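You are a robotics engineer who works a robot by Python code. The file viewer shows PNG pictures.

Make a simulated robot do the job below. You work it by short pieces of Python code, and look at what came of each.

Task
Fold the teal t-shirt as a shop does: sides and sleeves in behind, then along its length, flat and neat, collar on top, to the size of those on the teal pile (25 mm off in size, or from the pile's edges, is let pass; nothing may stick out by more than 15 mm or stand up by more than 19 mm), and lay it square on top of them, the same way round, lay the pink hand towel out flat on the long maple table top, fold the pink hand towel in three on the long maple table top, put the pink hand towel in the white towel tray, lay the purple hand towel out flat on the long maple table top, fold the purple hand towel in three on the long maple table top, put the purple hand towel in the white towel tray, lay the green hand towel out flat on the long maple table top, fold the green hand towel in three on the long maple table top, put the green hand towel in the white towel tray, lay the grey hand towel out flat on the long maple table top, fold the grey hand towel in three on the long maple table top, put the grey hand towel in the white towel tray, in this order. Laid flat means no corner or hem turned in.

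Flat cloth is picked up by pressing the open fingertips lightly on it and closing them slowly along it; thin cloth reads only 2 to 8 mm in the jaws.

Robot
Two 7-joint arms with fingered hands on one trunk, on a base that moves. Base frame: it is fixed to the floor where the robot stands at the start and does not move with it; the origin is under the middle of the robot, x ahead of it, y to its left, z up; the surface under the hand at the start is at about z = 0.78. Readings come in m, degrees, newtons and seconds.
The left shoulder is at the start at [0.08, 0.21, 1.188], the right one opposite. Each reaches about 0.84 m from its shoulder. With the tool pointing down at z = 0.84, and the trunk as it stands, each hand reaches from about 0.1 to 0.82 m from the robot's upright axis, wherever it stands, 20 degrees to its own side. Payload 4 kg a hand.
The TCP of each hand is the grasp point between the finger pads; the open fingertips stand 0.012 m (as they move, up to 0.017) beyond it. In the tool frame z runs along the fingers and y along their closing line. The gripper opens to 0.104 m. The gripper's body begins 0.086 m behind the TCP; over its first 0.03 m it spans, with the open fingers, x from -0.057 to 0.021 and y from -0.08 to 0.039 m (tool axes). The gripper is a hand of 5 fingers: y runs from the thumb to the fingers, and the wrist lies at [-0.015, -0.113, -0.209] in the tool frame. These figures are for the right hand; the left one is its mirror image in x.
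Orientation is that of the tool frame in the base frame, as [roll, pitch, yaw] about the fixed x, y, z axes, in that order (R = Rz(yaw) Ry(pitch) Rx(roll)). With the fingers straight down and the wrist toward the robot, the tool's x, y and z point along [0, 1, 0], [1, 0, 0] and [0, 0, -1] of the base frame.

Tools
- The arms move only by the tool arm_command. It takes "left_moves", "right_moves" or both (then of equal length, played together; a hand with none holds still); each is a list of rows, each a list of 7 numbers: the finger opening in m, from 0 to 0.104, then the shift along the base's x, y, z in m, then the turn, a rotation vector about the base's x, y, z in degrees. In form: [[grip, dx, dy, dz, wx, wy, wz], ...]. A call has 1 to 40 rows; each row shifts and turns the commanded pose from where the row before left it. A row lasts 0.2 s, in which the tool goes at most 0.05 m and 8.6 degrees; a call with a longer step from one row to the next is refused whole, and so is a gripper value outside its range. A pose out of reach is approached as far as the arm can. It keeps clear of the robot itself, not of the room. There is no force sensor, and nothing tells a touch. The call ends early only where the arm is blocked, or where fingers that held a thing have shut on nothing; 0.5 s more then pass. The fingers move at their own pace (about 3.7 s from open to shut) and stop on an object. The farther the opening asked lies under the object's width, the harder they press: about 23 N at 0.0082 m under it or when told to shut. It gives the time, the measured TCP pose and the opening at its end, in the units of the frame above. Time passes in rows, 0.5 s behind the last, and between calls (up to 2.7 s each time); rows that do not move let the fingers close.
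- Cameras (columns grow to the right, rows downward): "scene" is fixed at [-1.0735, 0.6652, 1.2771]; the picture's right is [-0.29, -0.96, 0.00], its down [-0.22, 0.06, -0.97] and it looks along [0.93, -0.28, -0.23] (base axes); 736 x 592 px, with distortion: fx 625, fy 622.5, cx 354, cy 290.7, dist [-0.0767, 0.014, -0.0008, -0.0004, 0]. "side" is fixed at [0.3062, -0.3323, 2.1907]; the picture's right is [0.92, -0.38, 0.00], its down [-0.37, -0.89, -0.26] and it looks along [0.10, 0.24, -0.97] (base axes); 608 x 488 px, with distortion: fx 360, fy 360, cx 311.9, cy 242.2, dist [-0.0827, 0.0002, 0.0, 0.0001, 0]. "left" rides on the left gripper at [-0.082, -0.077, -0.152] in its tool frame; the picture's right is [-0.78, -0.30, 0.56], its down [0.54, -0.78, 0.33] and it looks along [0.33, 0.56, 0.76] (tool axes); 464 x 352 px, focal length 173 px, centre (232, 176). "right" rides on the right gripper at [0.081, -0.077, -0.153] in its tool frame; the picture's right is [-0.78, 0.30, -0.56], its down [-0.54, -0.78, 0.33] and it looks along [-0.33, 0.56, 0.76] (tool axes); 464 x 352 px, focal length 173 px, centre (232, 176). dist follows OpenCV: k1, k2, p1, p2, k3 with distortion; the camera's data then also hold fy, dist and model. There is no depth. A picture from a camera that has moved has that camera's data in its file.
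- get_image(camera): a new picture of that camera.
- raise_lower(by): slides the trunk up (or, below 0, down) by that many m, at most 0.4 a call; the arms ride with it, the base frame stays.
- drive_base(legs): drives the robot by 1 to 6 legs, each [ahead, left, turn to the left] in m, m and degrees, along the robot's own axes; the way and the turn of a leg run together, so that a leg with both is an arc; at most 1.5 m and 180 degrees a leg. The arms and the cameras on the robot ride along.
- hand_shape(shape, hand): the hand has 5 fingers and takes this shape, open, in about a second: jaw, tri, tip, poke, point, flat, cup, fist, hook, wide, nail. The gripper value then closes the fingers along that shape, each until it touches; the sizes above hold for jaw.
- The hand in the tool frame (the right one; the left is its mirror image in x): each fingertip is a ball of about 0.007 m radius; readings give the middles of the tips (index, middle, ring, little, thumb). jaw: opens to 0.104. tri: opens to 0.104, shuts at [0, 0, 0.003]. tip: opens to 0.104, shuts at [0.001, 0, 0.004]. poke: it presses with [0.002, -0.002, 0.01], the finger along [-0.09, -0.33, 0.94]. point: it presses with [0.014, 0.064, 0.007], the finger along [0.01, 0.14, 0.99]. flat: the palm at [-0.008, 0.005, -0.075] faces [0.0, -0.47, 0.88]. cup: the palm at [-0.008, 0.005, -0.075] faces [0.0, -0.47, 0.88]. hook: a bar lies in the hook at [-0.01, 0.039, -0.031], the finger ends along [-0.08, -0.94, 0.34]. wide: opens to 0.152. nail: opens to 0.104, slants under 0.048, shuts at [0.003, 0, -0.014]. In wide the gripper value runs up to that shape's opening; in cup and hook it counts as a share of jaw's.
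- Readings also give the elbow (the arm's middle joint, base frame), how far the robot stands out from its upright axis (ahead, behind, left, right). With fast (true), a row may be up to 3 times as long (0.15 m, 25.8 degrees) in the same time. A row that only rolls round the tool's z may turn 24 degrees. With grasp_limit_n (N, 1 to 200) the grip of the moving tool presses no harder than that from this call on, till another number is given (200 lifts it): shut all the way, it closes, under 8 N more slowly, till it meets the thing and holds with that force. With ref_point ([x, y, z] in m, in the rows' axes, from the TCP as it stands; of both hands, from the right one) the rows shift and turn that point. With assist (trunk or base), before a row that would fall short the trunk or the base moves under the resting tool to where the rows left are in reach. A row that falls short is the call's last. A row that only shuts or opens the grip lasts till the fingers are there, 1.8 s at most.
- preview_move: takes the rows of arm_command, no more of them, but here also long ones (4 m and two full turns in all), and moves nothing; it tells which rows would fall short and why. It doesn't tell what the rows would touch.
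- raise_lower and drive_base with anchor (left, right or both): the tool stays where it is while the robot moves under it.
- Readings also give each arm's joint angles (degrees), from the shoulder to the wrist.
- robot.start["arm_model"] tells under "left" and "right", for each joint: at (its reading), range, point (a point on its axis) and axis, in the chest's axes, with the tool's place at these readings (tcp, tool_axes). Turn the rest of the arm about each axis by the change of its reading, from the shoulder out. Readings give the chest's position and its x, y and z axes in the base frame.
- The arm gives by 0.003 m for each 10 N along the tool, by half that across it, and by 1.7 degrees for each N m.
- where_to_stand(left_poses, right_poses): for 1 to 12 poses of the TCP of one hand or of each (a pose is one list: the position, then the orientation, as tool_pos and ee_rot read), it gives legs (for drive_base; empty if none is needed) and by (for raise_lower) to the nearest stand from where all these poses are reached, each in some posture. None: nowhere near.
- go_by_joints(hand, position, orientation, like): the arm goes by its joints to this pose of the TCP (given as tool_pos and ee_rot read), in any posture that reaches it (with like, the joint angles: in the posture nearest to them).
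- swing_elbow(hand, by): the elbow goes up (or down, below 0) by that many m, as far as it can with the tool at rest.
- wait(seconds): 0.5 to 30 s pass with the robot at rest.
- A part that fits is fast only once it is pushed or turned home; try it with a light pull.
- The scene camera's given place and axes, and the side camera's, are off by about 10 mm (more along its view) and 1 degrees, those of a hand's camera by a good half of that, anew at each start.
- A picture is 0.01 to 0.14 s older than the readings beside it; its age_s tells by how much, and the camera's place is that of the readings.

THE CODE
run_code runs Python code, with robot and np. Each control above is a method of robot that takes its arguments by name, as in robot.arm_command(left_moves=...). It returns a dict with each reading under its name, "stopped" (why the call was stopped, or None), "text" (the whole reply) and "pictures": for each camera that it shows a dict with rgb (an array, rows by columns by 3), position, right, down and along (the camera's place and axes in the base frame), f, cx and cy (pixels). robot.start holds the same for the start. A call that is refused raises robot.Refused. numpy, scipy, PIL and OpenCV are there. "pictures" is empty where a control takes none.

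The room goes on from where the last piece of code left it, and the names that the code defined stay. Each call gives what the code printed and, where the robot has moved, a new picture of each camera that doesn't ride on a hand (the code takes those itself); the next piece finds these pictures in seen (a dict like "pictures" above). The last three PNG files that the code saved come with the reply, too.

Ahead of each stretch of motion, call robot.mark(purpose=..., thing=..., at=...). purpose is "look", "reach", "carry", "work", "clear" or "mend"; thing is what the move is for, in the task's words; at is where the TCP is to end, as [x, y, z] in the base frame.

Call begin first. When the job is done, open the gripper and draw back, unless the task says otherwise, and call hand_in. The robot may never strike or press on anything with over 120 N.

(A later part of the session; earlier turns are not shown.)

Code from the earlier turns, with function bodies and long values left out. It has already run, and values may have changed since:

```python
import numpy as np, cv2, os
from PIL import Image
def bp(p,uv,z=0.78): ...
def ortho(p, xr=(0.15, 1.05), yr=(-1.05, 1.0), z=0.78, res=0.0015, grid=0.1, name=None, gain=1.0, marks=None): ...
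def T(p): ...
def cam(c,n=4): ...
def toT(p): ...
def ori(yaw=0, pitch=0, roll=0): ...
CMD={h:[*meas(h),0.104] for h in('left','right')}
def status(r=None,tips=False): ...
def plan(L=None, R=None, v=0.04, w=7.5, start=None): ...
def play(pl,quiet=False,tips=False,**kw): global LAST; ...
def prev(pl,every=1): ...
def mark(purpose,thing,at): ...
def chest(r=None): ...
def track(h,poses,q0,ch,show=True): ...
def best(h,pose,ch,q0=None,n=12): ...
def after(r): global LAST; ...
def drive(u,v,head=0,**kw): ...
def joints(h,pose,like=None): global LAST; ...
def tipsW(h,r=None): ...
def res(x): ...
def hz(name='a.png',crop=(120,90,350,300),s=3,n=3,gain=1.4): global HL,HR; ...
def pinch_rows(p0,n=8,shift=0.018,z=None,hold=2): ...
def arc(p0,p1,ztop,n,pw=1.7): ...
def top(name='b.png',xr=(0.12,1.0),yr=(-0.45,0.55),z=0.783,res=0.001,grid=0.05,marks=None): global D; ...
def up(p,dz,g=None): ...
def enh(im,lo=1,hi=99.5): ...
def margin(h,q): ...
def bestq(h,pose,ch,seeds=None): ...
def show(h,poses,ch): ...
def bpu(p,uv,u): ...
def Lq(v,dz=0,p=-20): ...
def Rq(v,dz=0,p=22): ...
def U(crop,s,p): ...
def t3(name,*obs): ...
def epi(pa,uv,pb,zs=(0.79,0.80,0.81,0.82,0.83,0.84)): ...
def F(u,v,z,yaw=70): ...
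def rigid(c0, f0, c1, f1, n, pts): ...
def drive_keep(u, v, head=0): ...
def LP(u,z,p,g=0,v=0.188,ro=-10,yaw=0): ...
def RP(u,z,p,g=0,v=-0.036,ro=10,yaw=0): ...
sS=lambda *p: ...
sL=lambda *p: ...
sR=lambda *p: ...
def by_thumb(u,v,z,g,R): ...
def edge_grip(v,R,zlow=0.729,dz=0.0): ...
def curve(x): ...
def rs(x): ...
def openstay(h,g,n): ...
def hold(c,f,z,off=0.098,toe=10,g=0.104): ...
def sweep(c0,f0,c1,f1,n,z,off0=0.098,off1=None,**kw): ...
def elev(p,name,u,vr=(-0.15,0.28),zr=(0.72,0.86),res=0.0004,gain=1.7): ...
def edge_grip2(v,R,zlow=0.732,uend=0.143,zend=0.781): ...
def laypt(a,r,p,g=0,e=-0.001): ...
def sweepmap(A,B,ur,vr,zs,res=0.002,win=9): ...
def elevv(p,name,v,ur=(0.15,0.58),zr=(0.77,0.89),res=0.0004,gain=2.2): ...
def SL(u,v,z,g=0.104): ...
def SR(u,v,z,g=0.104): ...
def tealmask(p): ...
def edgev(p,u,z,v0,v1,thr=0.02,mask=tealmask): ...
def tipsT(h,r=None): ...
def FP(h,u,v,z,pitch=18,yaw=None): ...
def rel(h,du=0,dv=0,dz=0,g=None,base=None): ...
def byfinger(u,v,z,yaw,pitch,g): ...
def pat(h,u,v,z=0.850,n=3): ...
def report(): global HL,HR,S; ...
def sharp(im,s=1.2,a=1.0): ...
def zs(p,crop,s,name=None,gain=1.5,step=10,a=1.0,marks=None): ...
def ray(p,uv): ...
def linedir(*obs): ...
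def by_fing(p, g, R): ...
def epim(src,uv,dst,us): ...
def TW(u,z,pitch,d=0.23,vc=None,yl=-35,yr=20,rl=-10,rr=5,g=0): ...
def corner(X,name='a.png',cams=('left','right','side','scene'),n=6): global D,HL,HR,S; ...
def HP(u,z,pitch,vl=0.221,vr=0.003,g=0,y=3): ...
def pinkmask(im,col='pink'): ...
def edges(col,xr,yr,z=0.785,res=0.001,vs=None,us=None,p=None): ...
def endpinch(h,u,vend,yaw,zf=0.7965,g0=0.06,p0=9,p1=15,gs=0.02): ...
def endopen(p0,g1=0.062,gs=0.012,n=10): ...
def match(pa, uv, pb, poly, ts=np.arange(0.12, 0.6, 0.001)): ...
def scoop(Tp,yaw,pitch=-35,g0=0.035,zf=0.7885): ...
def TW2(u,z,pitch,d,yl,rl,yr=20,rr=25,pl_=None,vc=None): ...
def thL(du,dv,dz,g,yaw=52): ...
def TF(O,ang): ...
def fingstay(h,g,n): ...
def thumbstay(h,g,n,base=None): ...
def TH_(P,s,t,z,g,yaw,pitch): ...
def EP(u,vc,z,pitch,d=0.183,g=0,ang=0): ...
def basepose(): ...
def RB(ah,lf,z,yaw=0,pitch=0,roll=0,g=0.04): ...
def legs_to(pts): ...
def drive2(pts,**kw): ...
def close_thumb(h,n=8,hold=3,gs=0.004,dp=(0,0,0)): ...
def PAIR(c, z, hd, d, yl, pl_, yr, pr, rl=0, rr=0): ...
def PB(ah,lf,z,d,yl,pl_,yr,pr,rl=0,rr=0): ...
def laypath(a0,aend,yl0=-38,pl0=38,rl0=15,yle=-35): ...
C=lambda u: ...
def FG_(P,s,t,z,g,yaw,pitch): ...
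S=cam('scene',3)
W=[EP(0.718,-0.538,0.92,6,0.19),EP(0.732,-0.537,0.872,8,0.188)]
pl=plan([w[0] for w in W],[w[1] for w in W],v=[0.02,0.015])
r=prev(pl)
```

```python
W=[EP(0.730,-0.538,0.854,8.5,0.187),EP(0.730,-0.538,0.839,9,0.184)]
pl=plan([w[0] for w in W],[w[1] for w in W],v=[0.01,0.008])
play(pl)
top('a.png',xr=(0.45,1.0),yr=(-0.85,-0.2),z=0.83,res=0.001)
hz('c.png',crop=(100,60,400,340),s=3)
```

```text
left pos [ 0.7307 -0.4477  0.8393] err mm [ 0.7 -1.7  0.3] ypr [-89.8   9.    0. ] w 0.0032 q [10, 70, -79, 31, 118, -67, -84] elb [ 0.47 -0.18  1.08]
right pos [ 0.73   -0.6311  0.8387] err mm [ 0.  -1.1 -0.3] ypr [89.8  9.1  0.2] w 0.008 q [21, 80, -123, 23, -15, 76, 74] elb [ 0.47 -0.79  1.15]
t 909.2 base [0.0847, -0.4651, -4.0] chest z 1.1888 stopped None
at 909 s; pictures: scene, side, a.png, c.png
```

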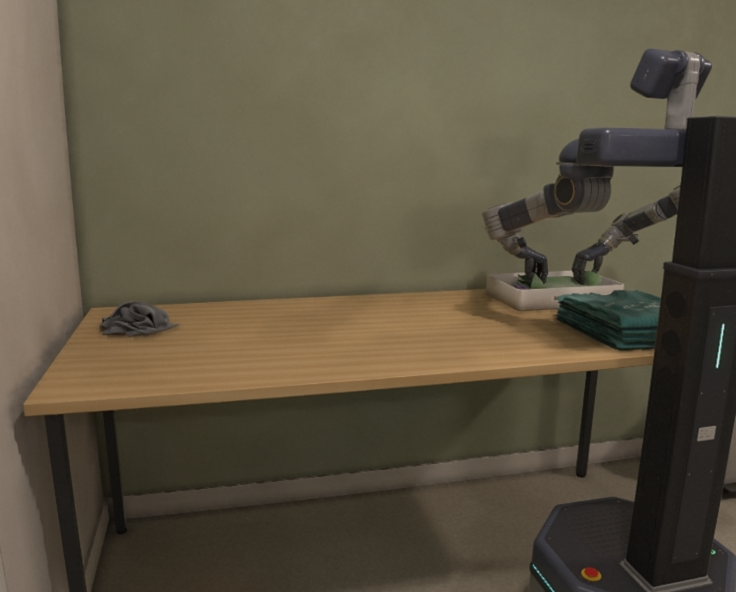

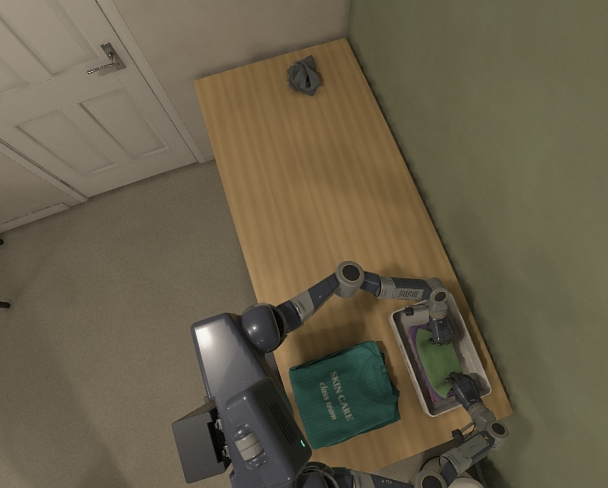

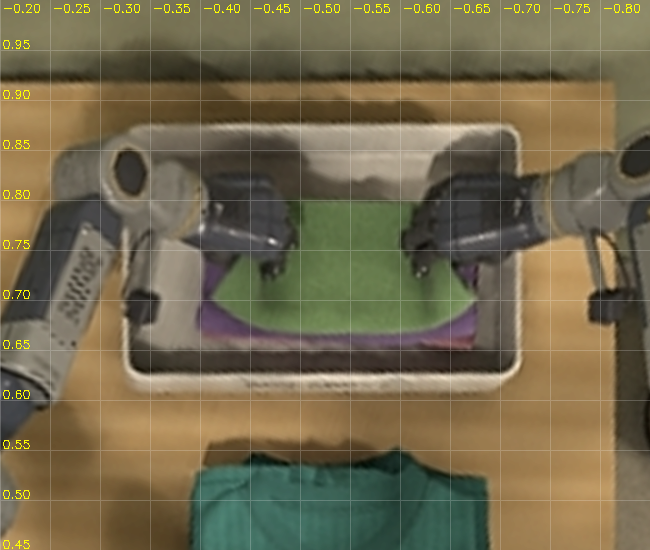

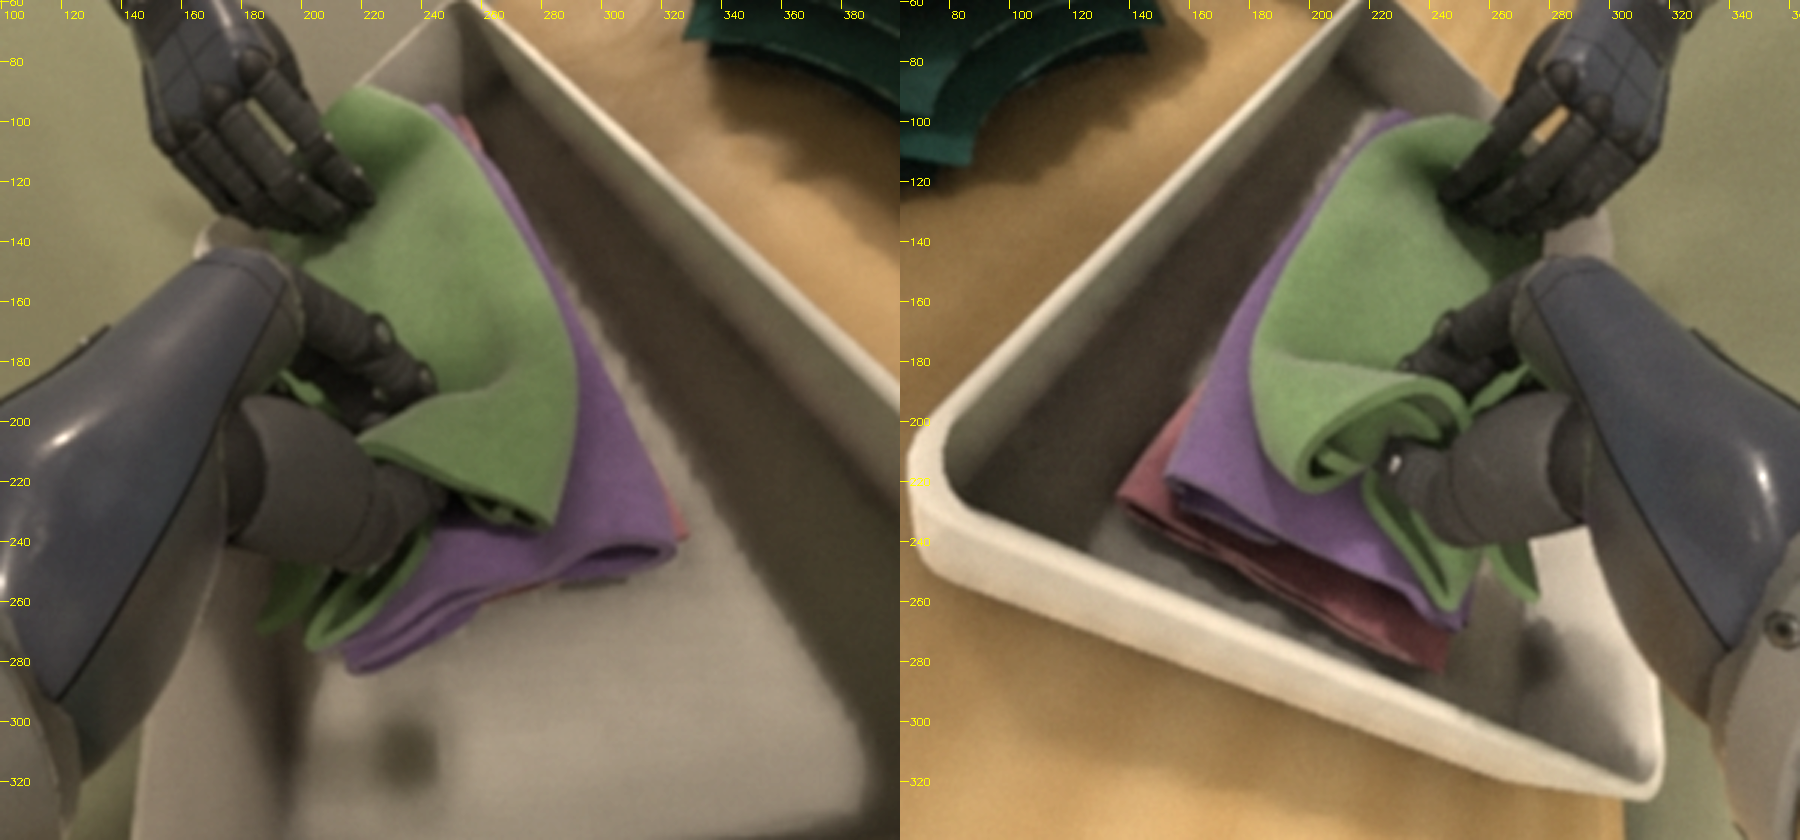

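```python
mark('clear','green hand towel',(0.72,-0.538,0.9))
L=endopen(CMD['left']); R=endopen(CMD['right'],g1=0.058)
play({'left':L,'right':R},tips=True)
top('a.png',xr=(0.45,1.0),yr=(-0.85,-0.2),z=0.83,res=0.001)
hz('c.png',crop=(100,60,400,340),s=3)
```

```text
left pos [ 0.7303 -0.4215  0.8398] err mm [ 0.3 -0.2  0.7] ypr [-89.8   8.9   0. ] w 0.0605 q [14, 70, -81, 32, 118, -68, -85] elb [ 0.47 -0.16  1.09]
   tips [[-0.0062, 0.0371, 0.0042], [0.0106, 0.0381, 0.0034], [0.0282, 0.0381, -0.0001], [0.0427, 0.0414, -0.0124], [0.0006, -0.0377, 0.0029]] low z [0.8344 0.8353 0.8388 0.8515 0.8241]
right pos [ 0.7298 -0.654   0.8383] err mm [-0.2 -1.3 -1.1] ypr [89.8  9.   0.2] w 0.0567 q [22, 79, -123, 20, -15, 79, 72] elb [ 0.46 -0.8   1.14]
   tips [[0.0065, 0.0363, 0.0042], [-0.011, 0.036, 0.0039], [-0.0288, 0.0363, -0.0005], [-0.0431, 0.0379, -0.0119], [0.0003, -0.0379, 0.0024]] low z [0.8329 0.833  0.8374 0.8488 0.823 ]
t 912.8 base [0.0847, -0.4651, -4.0] chest z 1.1898 stopped None
at 913 s; pictures: scene, side, a.png, c.png
```

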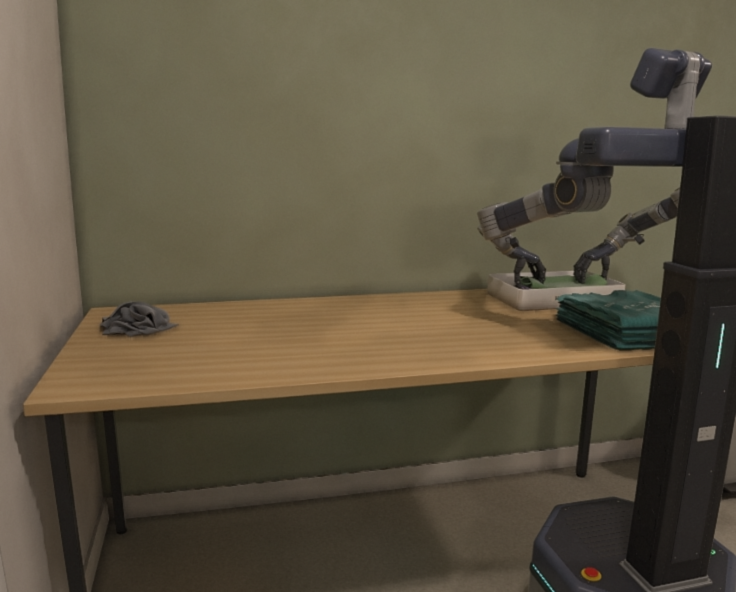

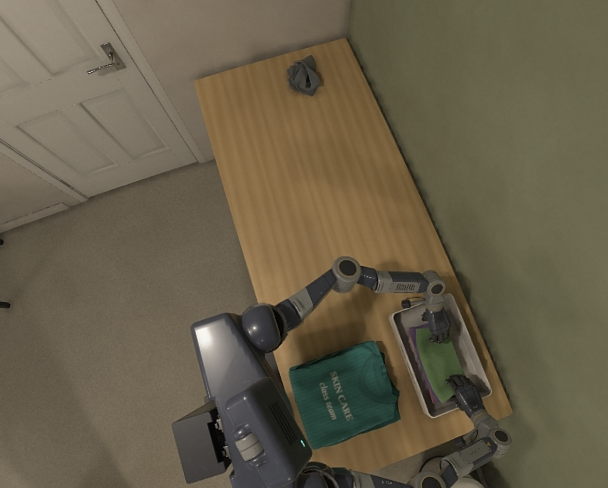

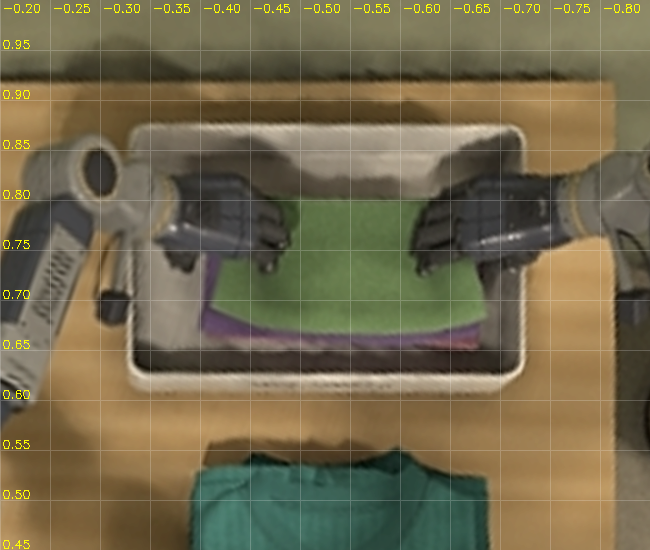

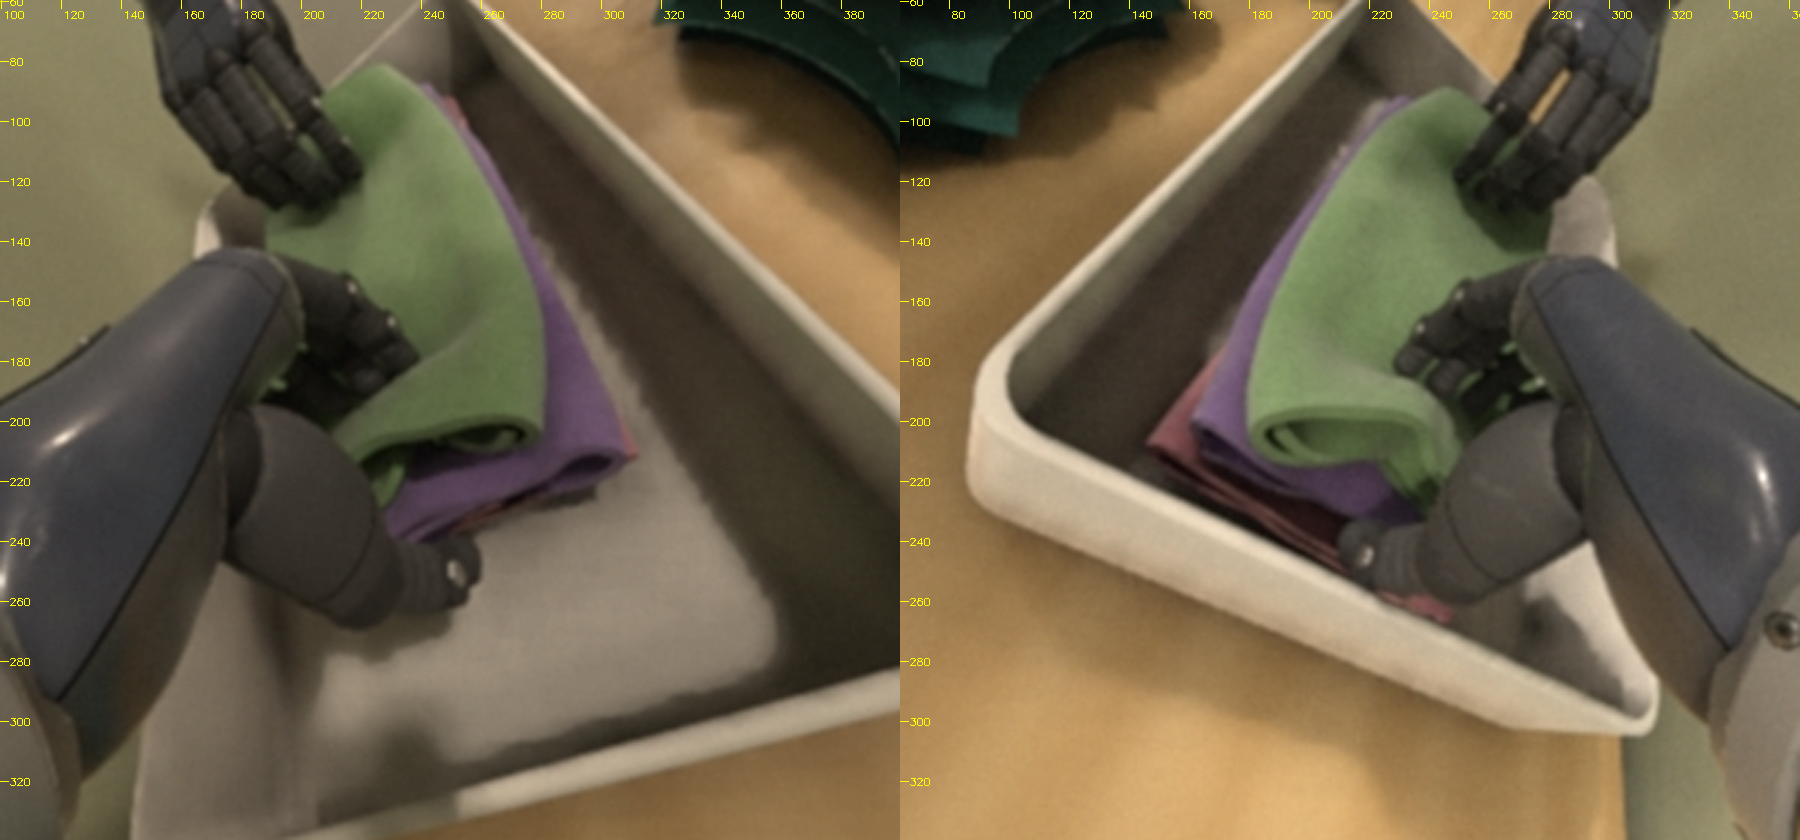

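```python
L=[rel('left',-0.004,0.0,0.03),rel('left',-0.015,0.0,0.07)]
R=[rel('right',-0.004,0.003,0.03),rel('right',-0.015,0.0,0.07)]
play(plan(L,R,v=[0.012,0.02]))
top('a.png',xr=(0.45,1.0),yr=(-0.85,-0.2),z=0.83,res=0.001)
hz('c.png',crop=(120,90,380,330),s=3.5)
```

```text
left pos [ 0.715  -0.4208  0.9096] err mm [-0.   0.5  0.5] ypr [-89.8   8.9   0. ] w 0.0605 q [21, 76, -81, 47, 117, -69, -74] elb [ 0.46 -0.13  1.11]
right pos [ 0.7137 -0.6539  0.9088] err mm [-1.3 -1.2 -0.6] ypr [89.8  9.   0.2] w 0.0592 q [30, 91, -124, 38, -14, 74, 78] elb [ 0.45 -0.83  1.21]
t 914.8 base [0.0847, -0.4651, -4.0] chest z 1.1899 stopped None
at 915 s; pictures: scene, side, a.png, c.png
```

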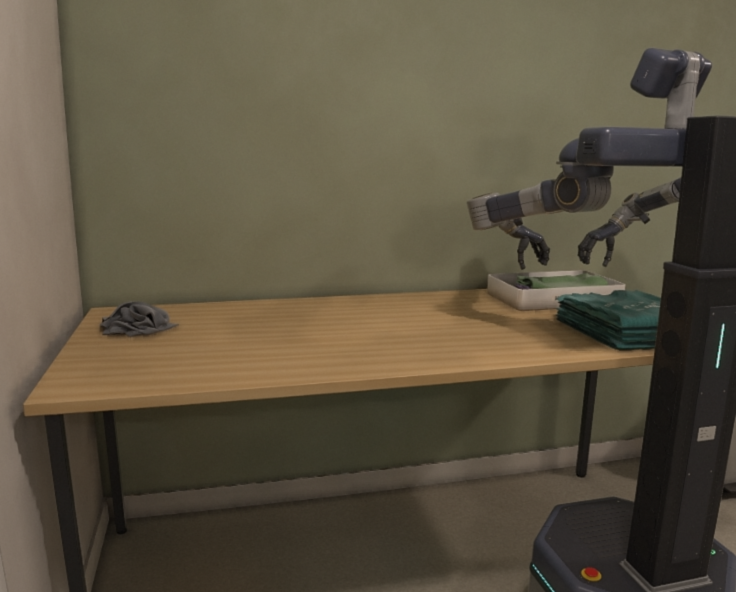

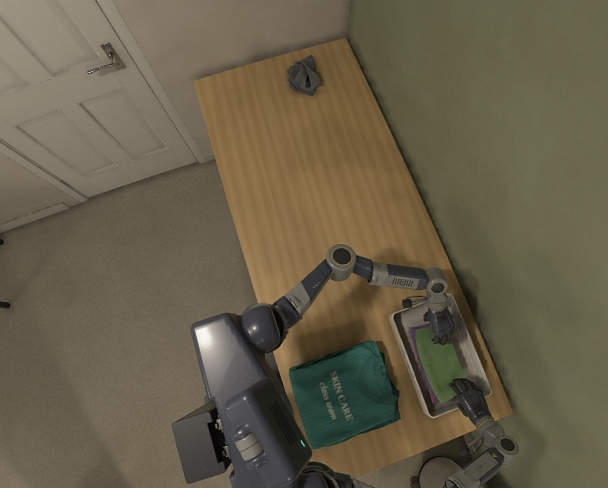

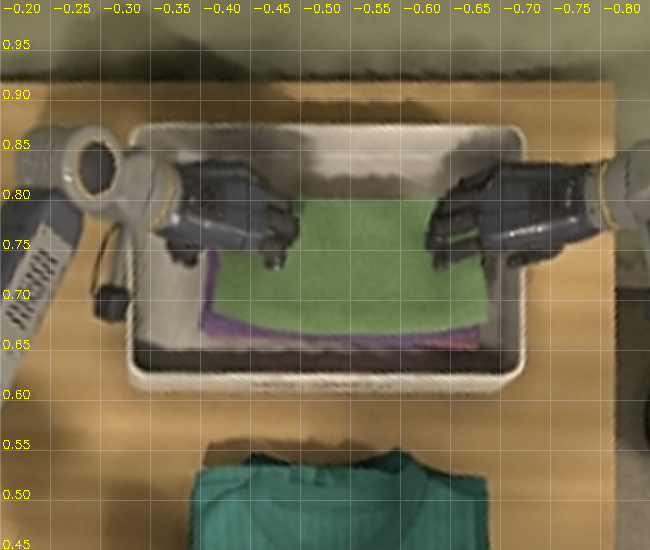

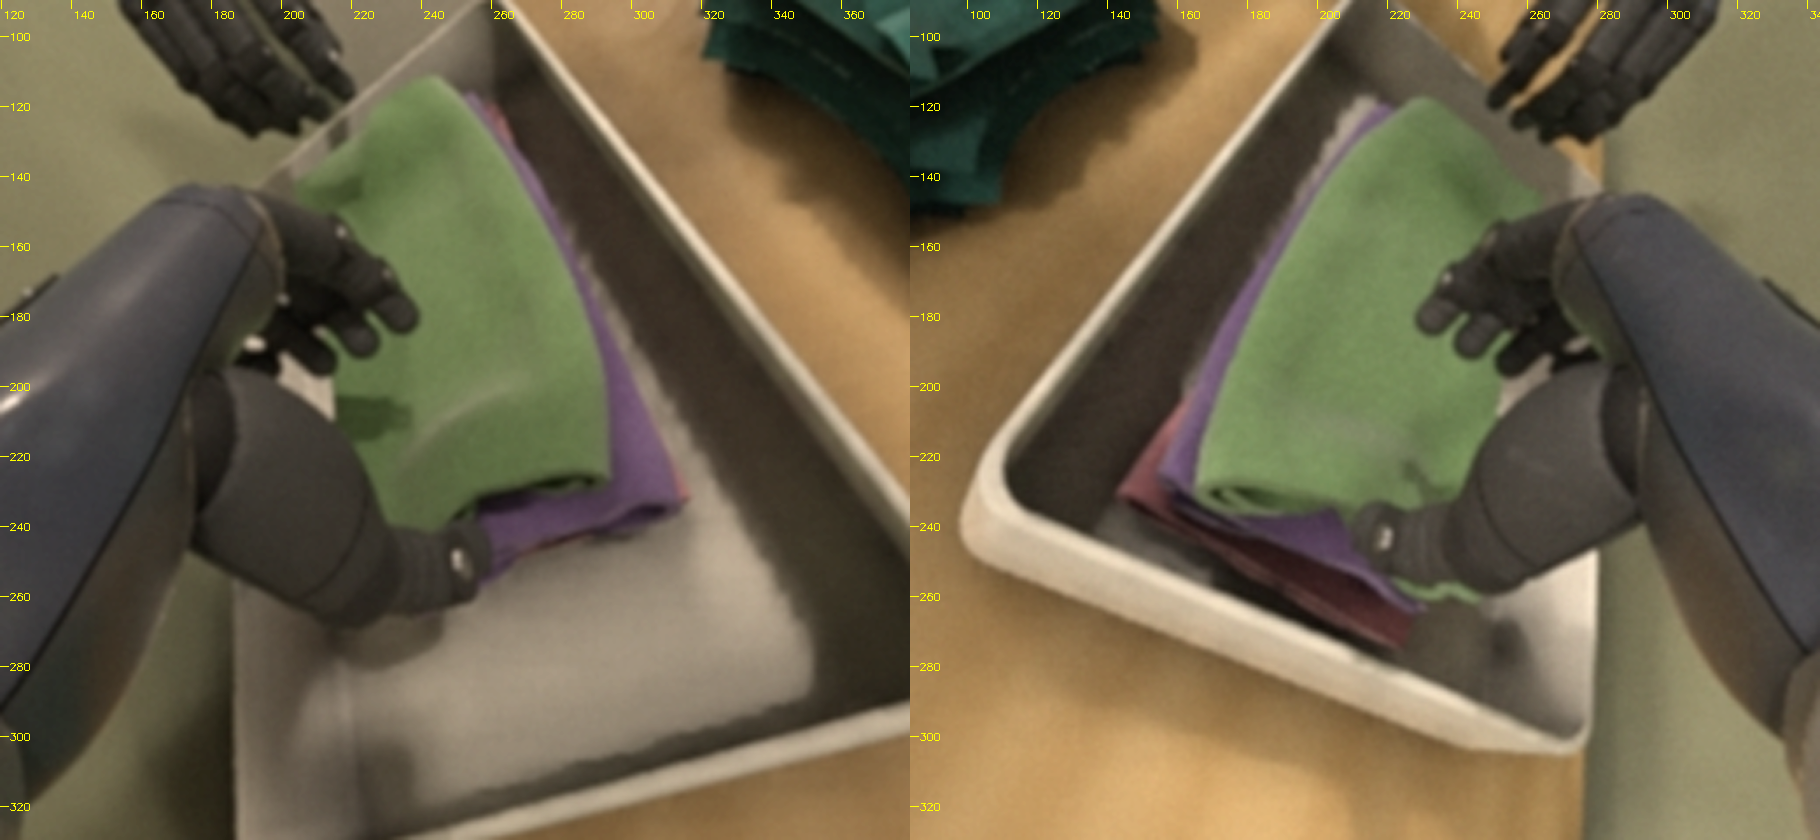

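```python
S=cam('scene',6);HL=cam('left',6);HR=cam('right',6)
a=zs(S,(495,255,625,315),10,gain=1.6)
Image.fromarray(a).save('a.png')
Image.fromarray(np.hstack([zs(HL,(215,185,325,265),8,gain=1.6),zs(HR,(185,100,295,180),8,gain=1.6)])).save('b.png')
Image.fromarray(np.hstack([zs(HR,(135,195,255,280),7,gain=1.6),zs(HL,(175,95,295,180),7,gain=1.6)])).save('c.png')
```

```text
at 915 s; pictures: a.png, b.png, c.png
```

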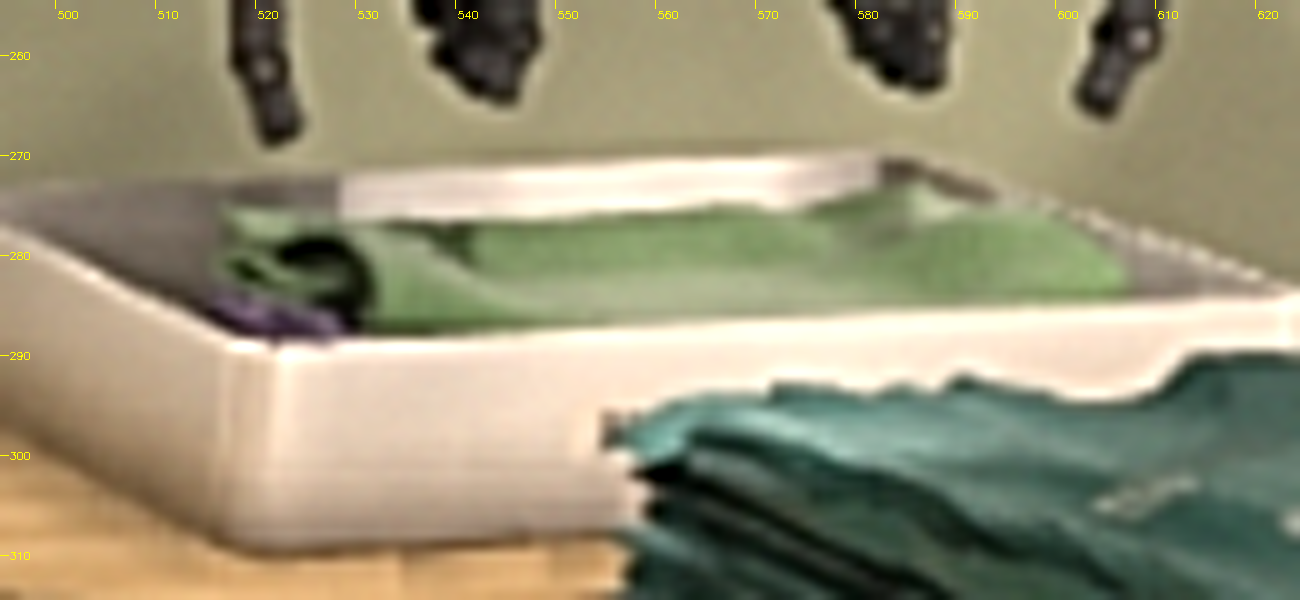

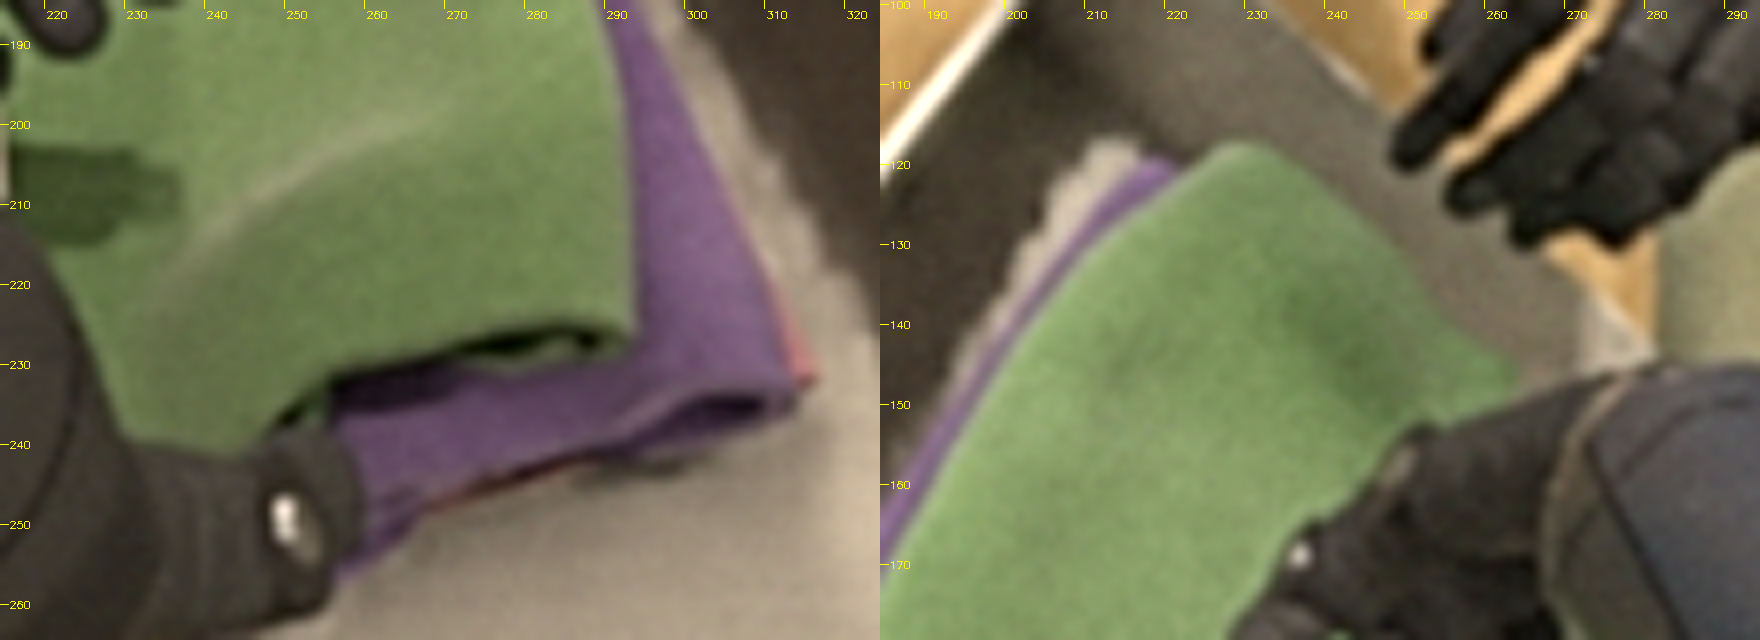

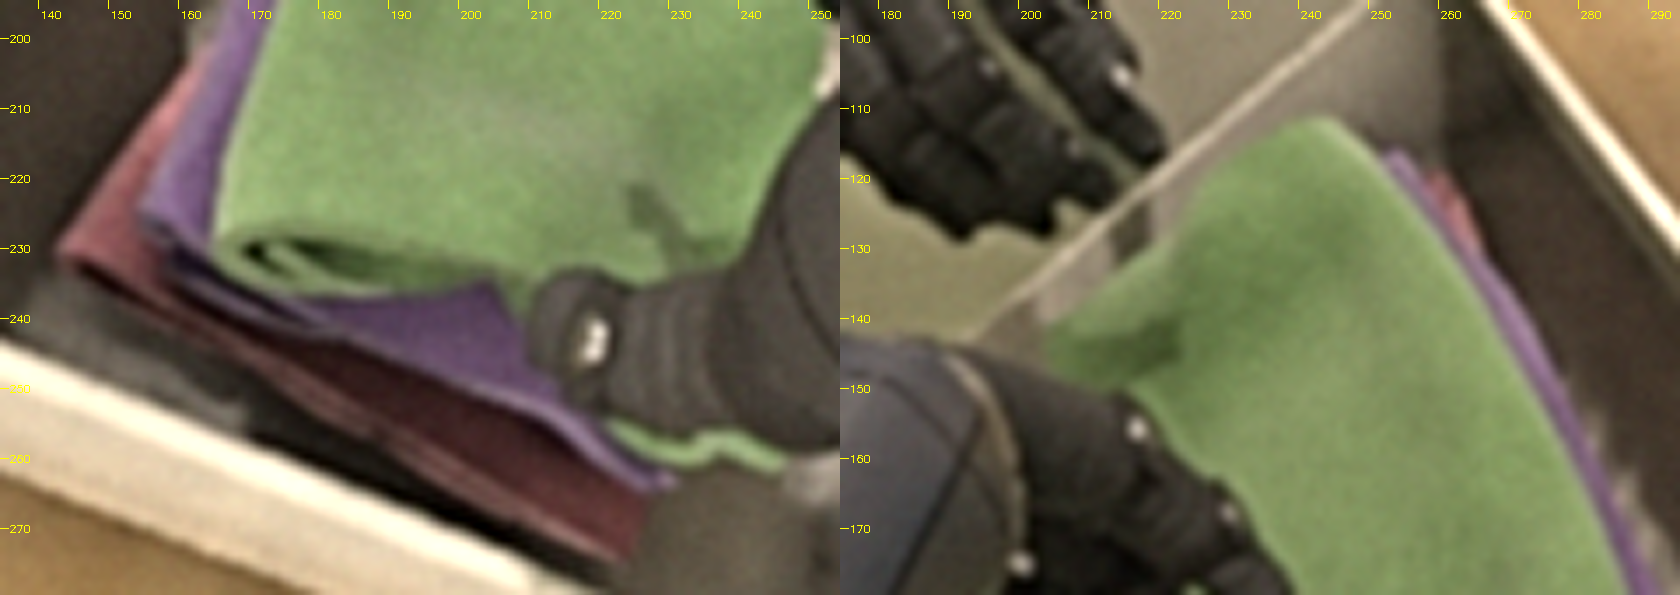

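```python
t3('L arch top',(HL,(272,226)),(S,(527.5,277.5)))
t3('L near corner',(HL,(293,227)),(S,(532,284)))
t3('L arch top2',(HL,(281,224)),(HR,(230,117.5)))
t3('R arch top',(HR,(180,228)),(HL,(243,111.5)))
t3('R arch top',(HR,(190,229)),(S,(597,275.5)))
t3('R far',(HR,(236,257)),(S,(586,273)))
t3('R far2',(HR,(246,261)),(HL,(204,143)))
for uv in[(293,227),(313,235),(316,232)]:
    print(uv,[np.round(T(bp(HL,uv,z)),3) for z in(0.80,0.815,0.83)])
for uv in[(165,230),(155,225),(143,230)]:
    print(uv,[np.round(T(bp(HR,uv,z)),3) for z in(0.80,0.815,0.83)])
```

```text
L arch top [ 0.704 -0.401  0.863] [[0.3, 5.9], [2.0, -0.4]]
L near corner [ 0.685 -0.402  0.844] [[0.1, 0.9], [0.3, -0.1]]
L arch top2 [ 0.692 -0.409  0.852] [[2.1, -0.7], [1.1, 0.5]]
R arch top [ 0.682 -0.675  0.847] [[-4.2, -1.8], [-2.2, 1.1]]
R arch top [ 0.705 -0.664  0.852] [[6.9, -3.6], [2.4, 1.5]]
R far [ 0.784 -0.67   0.845] [[4.3, -2.4], [1.5, 1.3]]
R far2 [ 0.795 -0.675  0.846] [[-0.1, -0.0], [-0.1, 0.0]]
(293, 227) [array([[ 0.695, -0.42 ,  0.8  ]]), array([[ 0.691, -0.414,  0.815]]), array([[ 0.688, -0.409,  0.83 ]])]
(313, 235) [array([[ 0.675, -0.4  ,  0.8  ]]), array([[ 0.673, -0.395,  0.815]]), array([[ 0.671, -0.391,  0.83 ]])]
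(316, 232) [array([[ 0.67 , -0.402,  0.8  ]]), array([[ 0.668, -0.397,  0.815]]), array([[ 0.666, -0.392,  0.83 ]])]
(165, 230) [array([[ 0.682, -0.668,  0.8  ]]), array([[ 0.679, -0.673,  0.815]]), array([[ 0.676, -0.678,  0.83 ]])]
(155, 225) [array([[ 0.666, -0.667,  0.8  ]]), array([[ 0.664, -0.673,  0.815]]), array([[ 0.662, -0.678,  0.83 ]])]
(143, 230) [array([[ 0.656, -0.679,  0.8  ]]), array([[ 0.655, -0.684,  0.815]]), array([[ 0.653, -0.688,  0.83 ]])]
at 915 s; pictures: none, as the robot has not moved
```

```python
mark('mend','green hand towel',(0.70,-0.538,0.84))
RL=ori(-90,-3,0); RR=ori(90,-3,0)
L=[by_fing((0.708,-0.440,0.890),0.016,RL),by_fing((0.707,-0.440,0.866),0.016,RL),by_fing((0.700,-0.440,0.850),0.016,RL),by_fing((0.693,-0.440,0.8385),0.016,RL)]
R=[by_fing((0.704,-0.636,0.890),0.016,RR),by_fing((0.702,-0.636,0.862),0.016,RR),by_fing((0.699,-0.636,0.848),0.016,RR),by_fing((0.695,-0.636,0.8385),0.016,RR)]
pl=plan(L,R,v=[0.006,0.01,0.007,0.006])
r=prev(pl)
if 'every row' in r['text']:
    play(pl,tips=True)
    hz('c.png',crop=(120,90,380,330),s=3.5)
    S=cam('scene',6);Image.fromarray(zs(S,(495,255,625,315),10,gain=1.6)).save('a.png')
```

```text
13 rows, every 1 : every row is in reach
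left fingertips at the last pose, as now bent (base frame): [[0.657, -0.506, 0.837], [0.674, -0.507, 0.837], [0.691, -0.508, 0.841], [0.705, -0.513, 0.853], [0.668, -0.43, 0.843]]
right fingertips at the last pose, as now bent (base frame): [[0.648, -0.658, 0.837], [0.665, -0.659, 0.837], [0.682, -0.66, 0.841], [0.697, -0.658, 0.853], [0.65, -0.731, 0.841]]
left pos [ 0.6932 -0.4256  0.844 ] err mm [ 0.2 -0.4  0.7] ypr [-90.1  -3.1  -0.1] w 0.0168 q [18, 74, -90, 50, 109, -63, -67] elb [ 0.47 -0.14  1.11]
   tips [[-0.0067, 0.0149, 0.0036], [0.0106, 0.0153, 0.0037], [0.0279, 0.016, -0.0013], [0.0425, 0.0178, -0.012], [0.0001, -0.0164, 0.0032]] low z [0.8326 0.8325 0.8374 0.8479 0.8347]
right pos [ 0.6941 -0.652   0.8427] err mm [-0.9 -1.2 -0.6] ypr [89.8 -2.7  0.1] w 0.0147 q [29, 89, -126, 47, -26, 62, 84] elb [ 0.45 -0.83  1.2 ]
   tips [[0.0058, 0.0149, 0.004], [-0.0114, 0.0155, 0.004], [-0.0278, 0.0158, -0.0003], [-0.0427, 0.0166, -0.0118], [0.001, -0.0157, 0.0028]] low z [0.831  0.831  0.8352 0.8466 0.8336]
t 918.3 base [0.0847, -0.4651, -4.0] chest z 1.189 stopped None
at 918 s; pictures: scene, side, c.png, a.png
```

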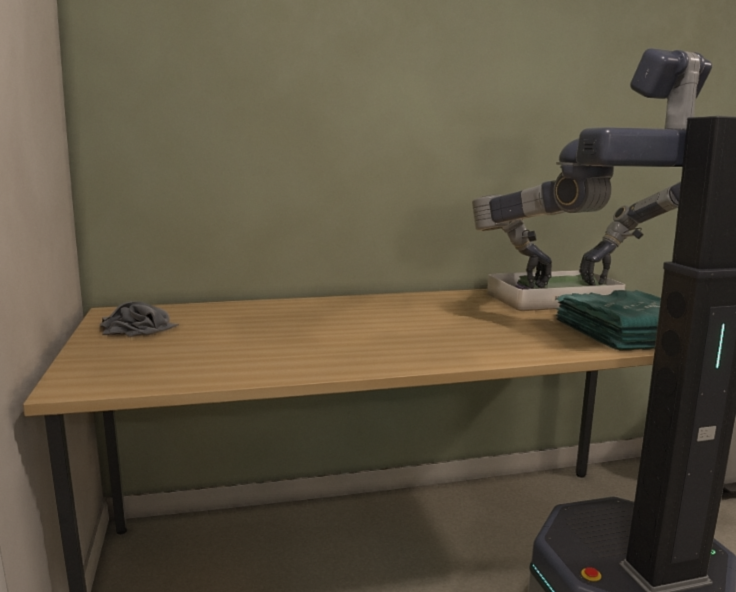

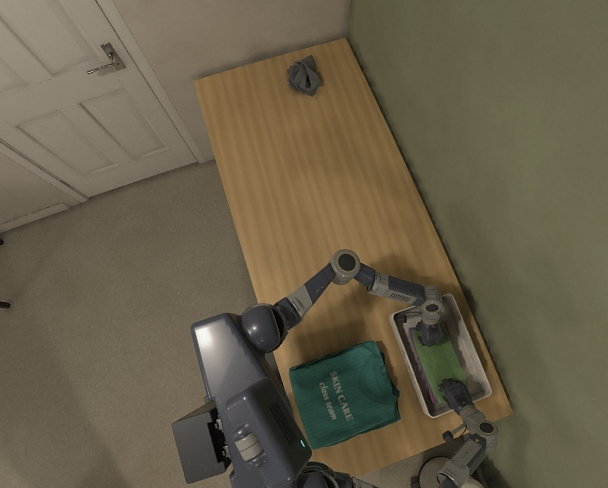

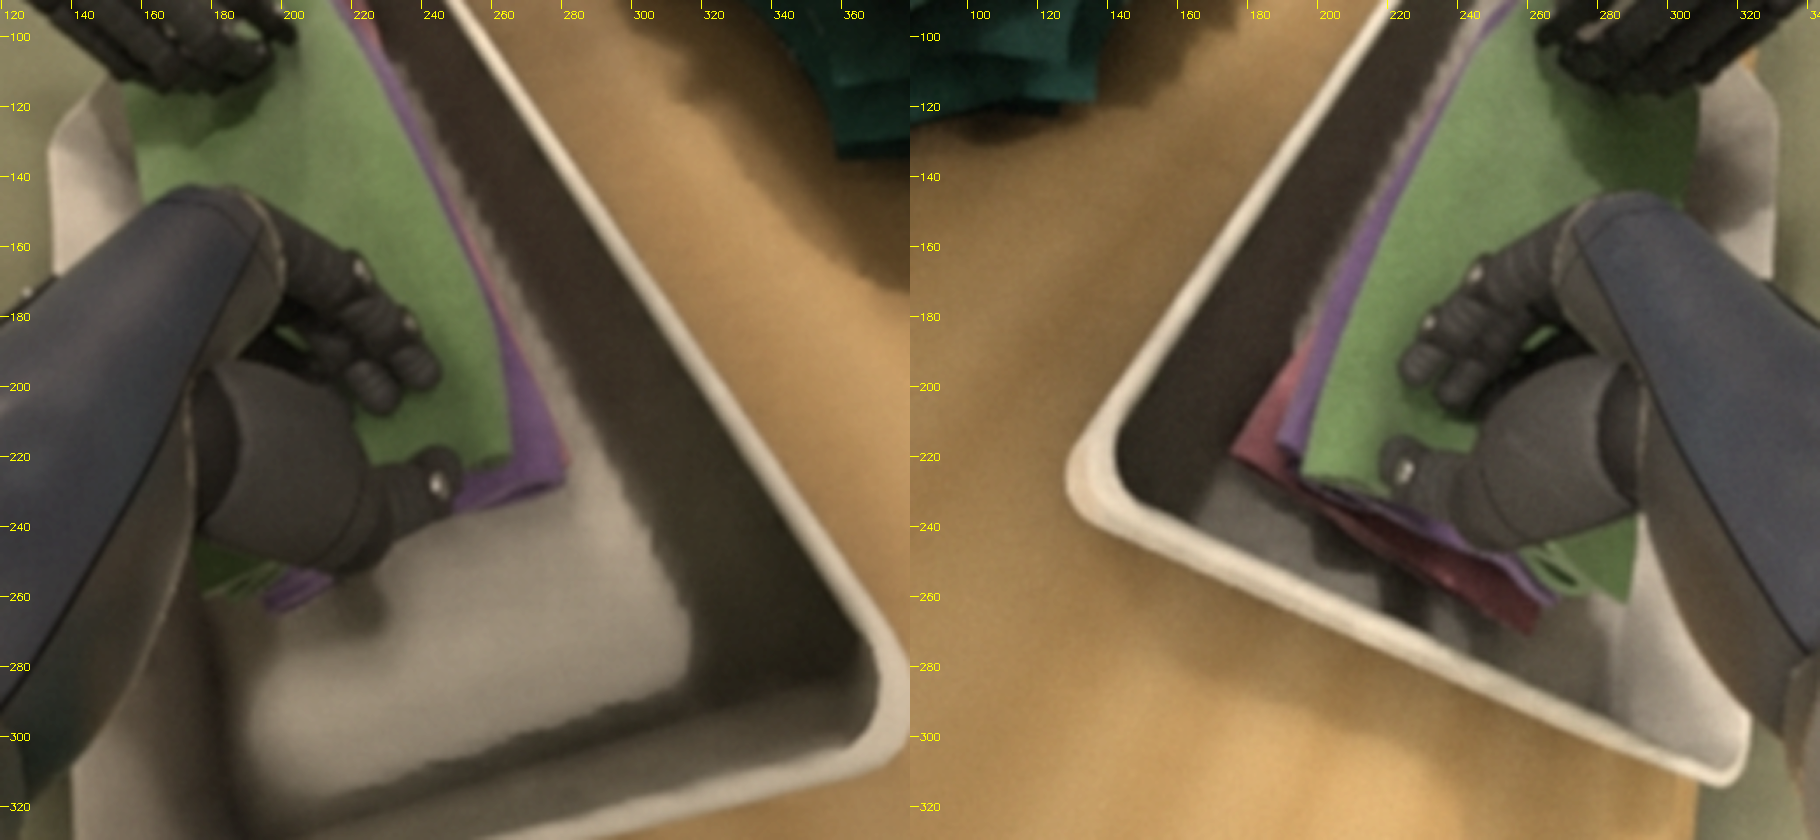

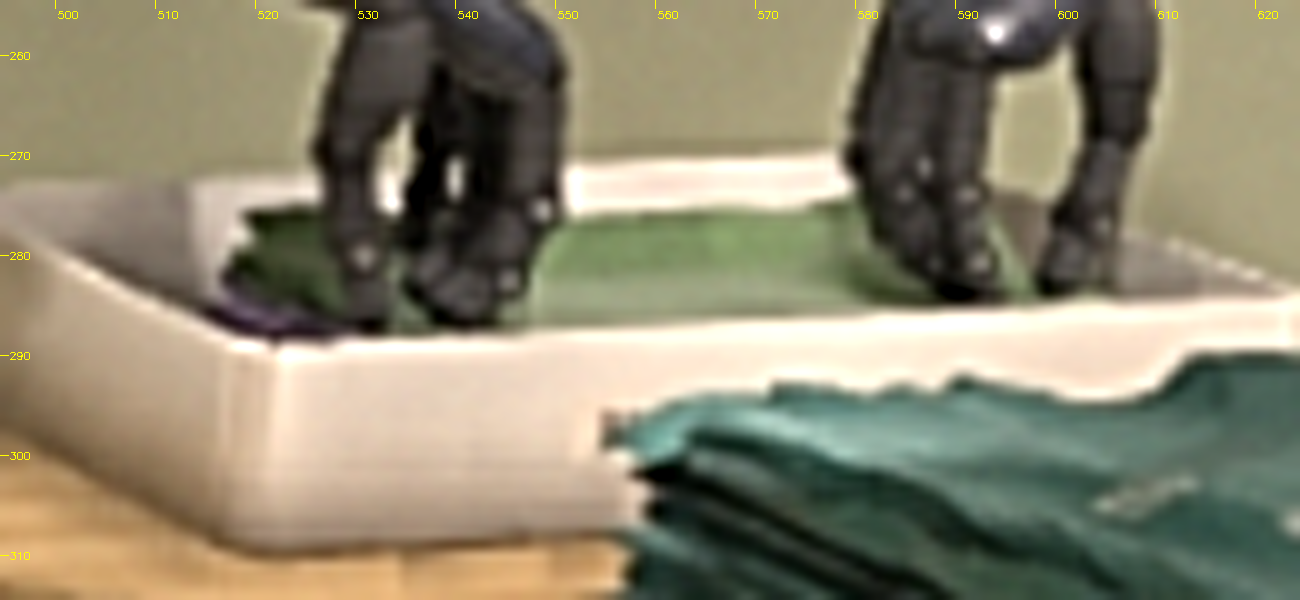

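```python
S=cam('scene',10);D=cam('side',10)
zs(S,(90,292,190,346),14,'a.png',gain=2.2)
zs(D,(278,48,334,104),18,'b.png',gain=2.2)
ortho(toT(D),(0.5,0.85),(0.62,1.0),z=0.80,res=0.0004,grid=0.05,name='c.png',gain=2.2);
```

```text
at 918 s; pictures: a.png, b.png, c.png
```

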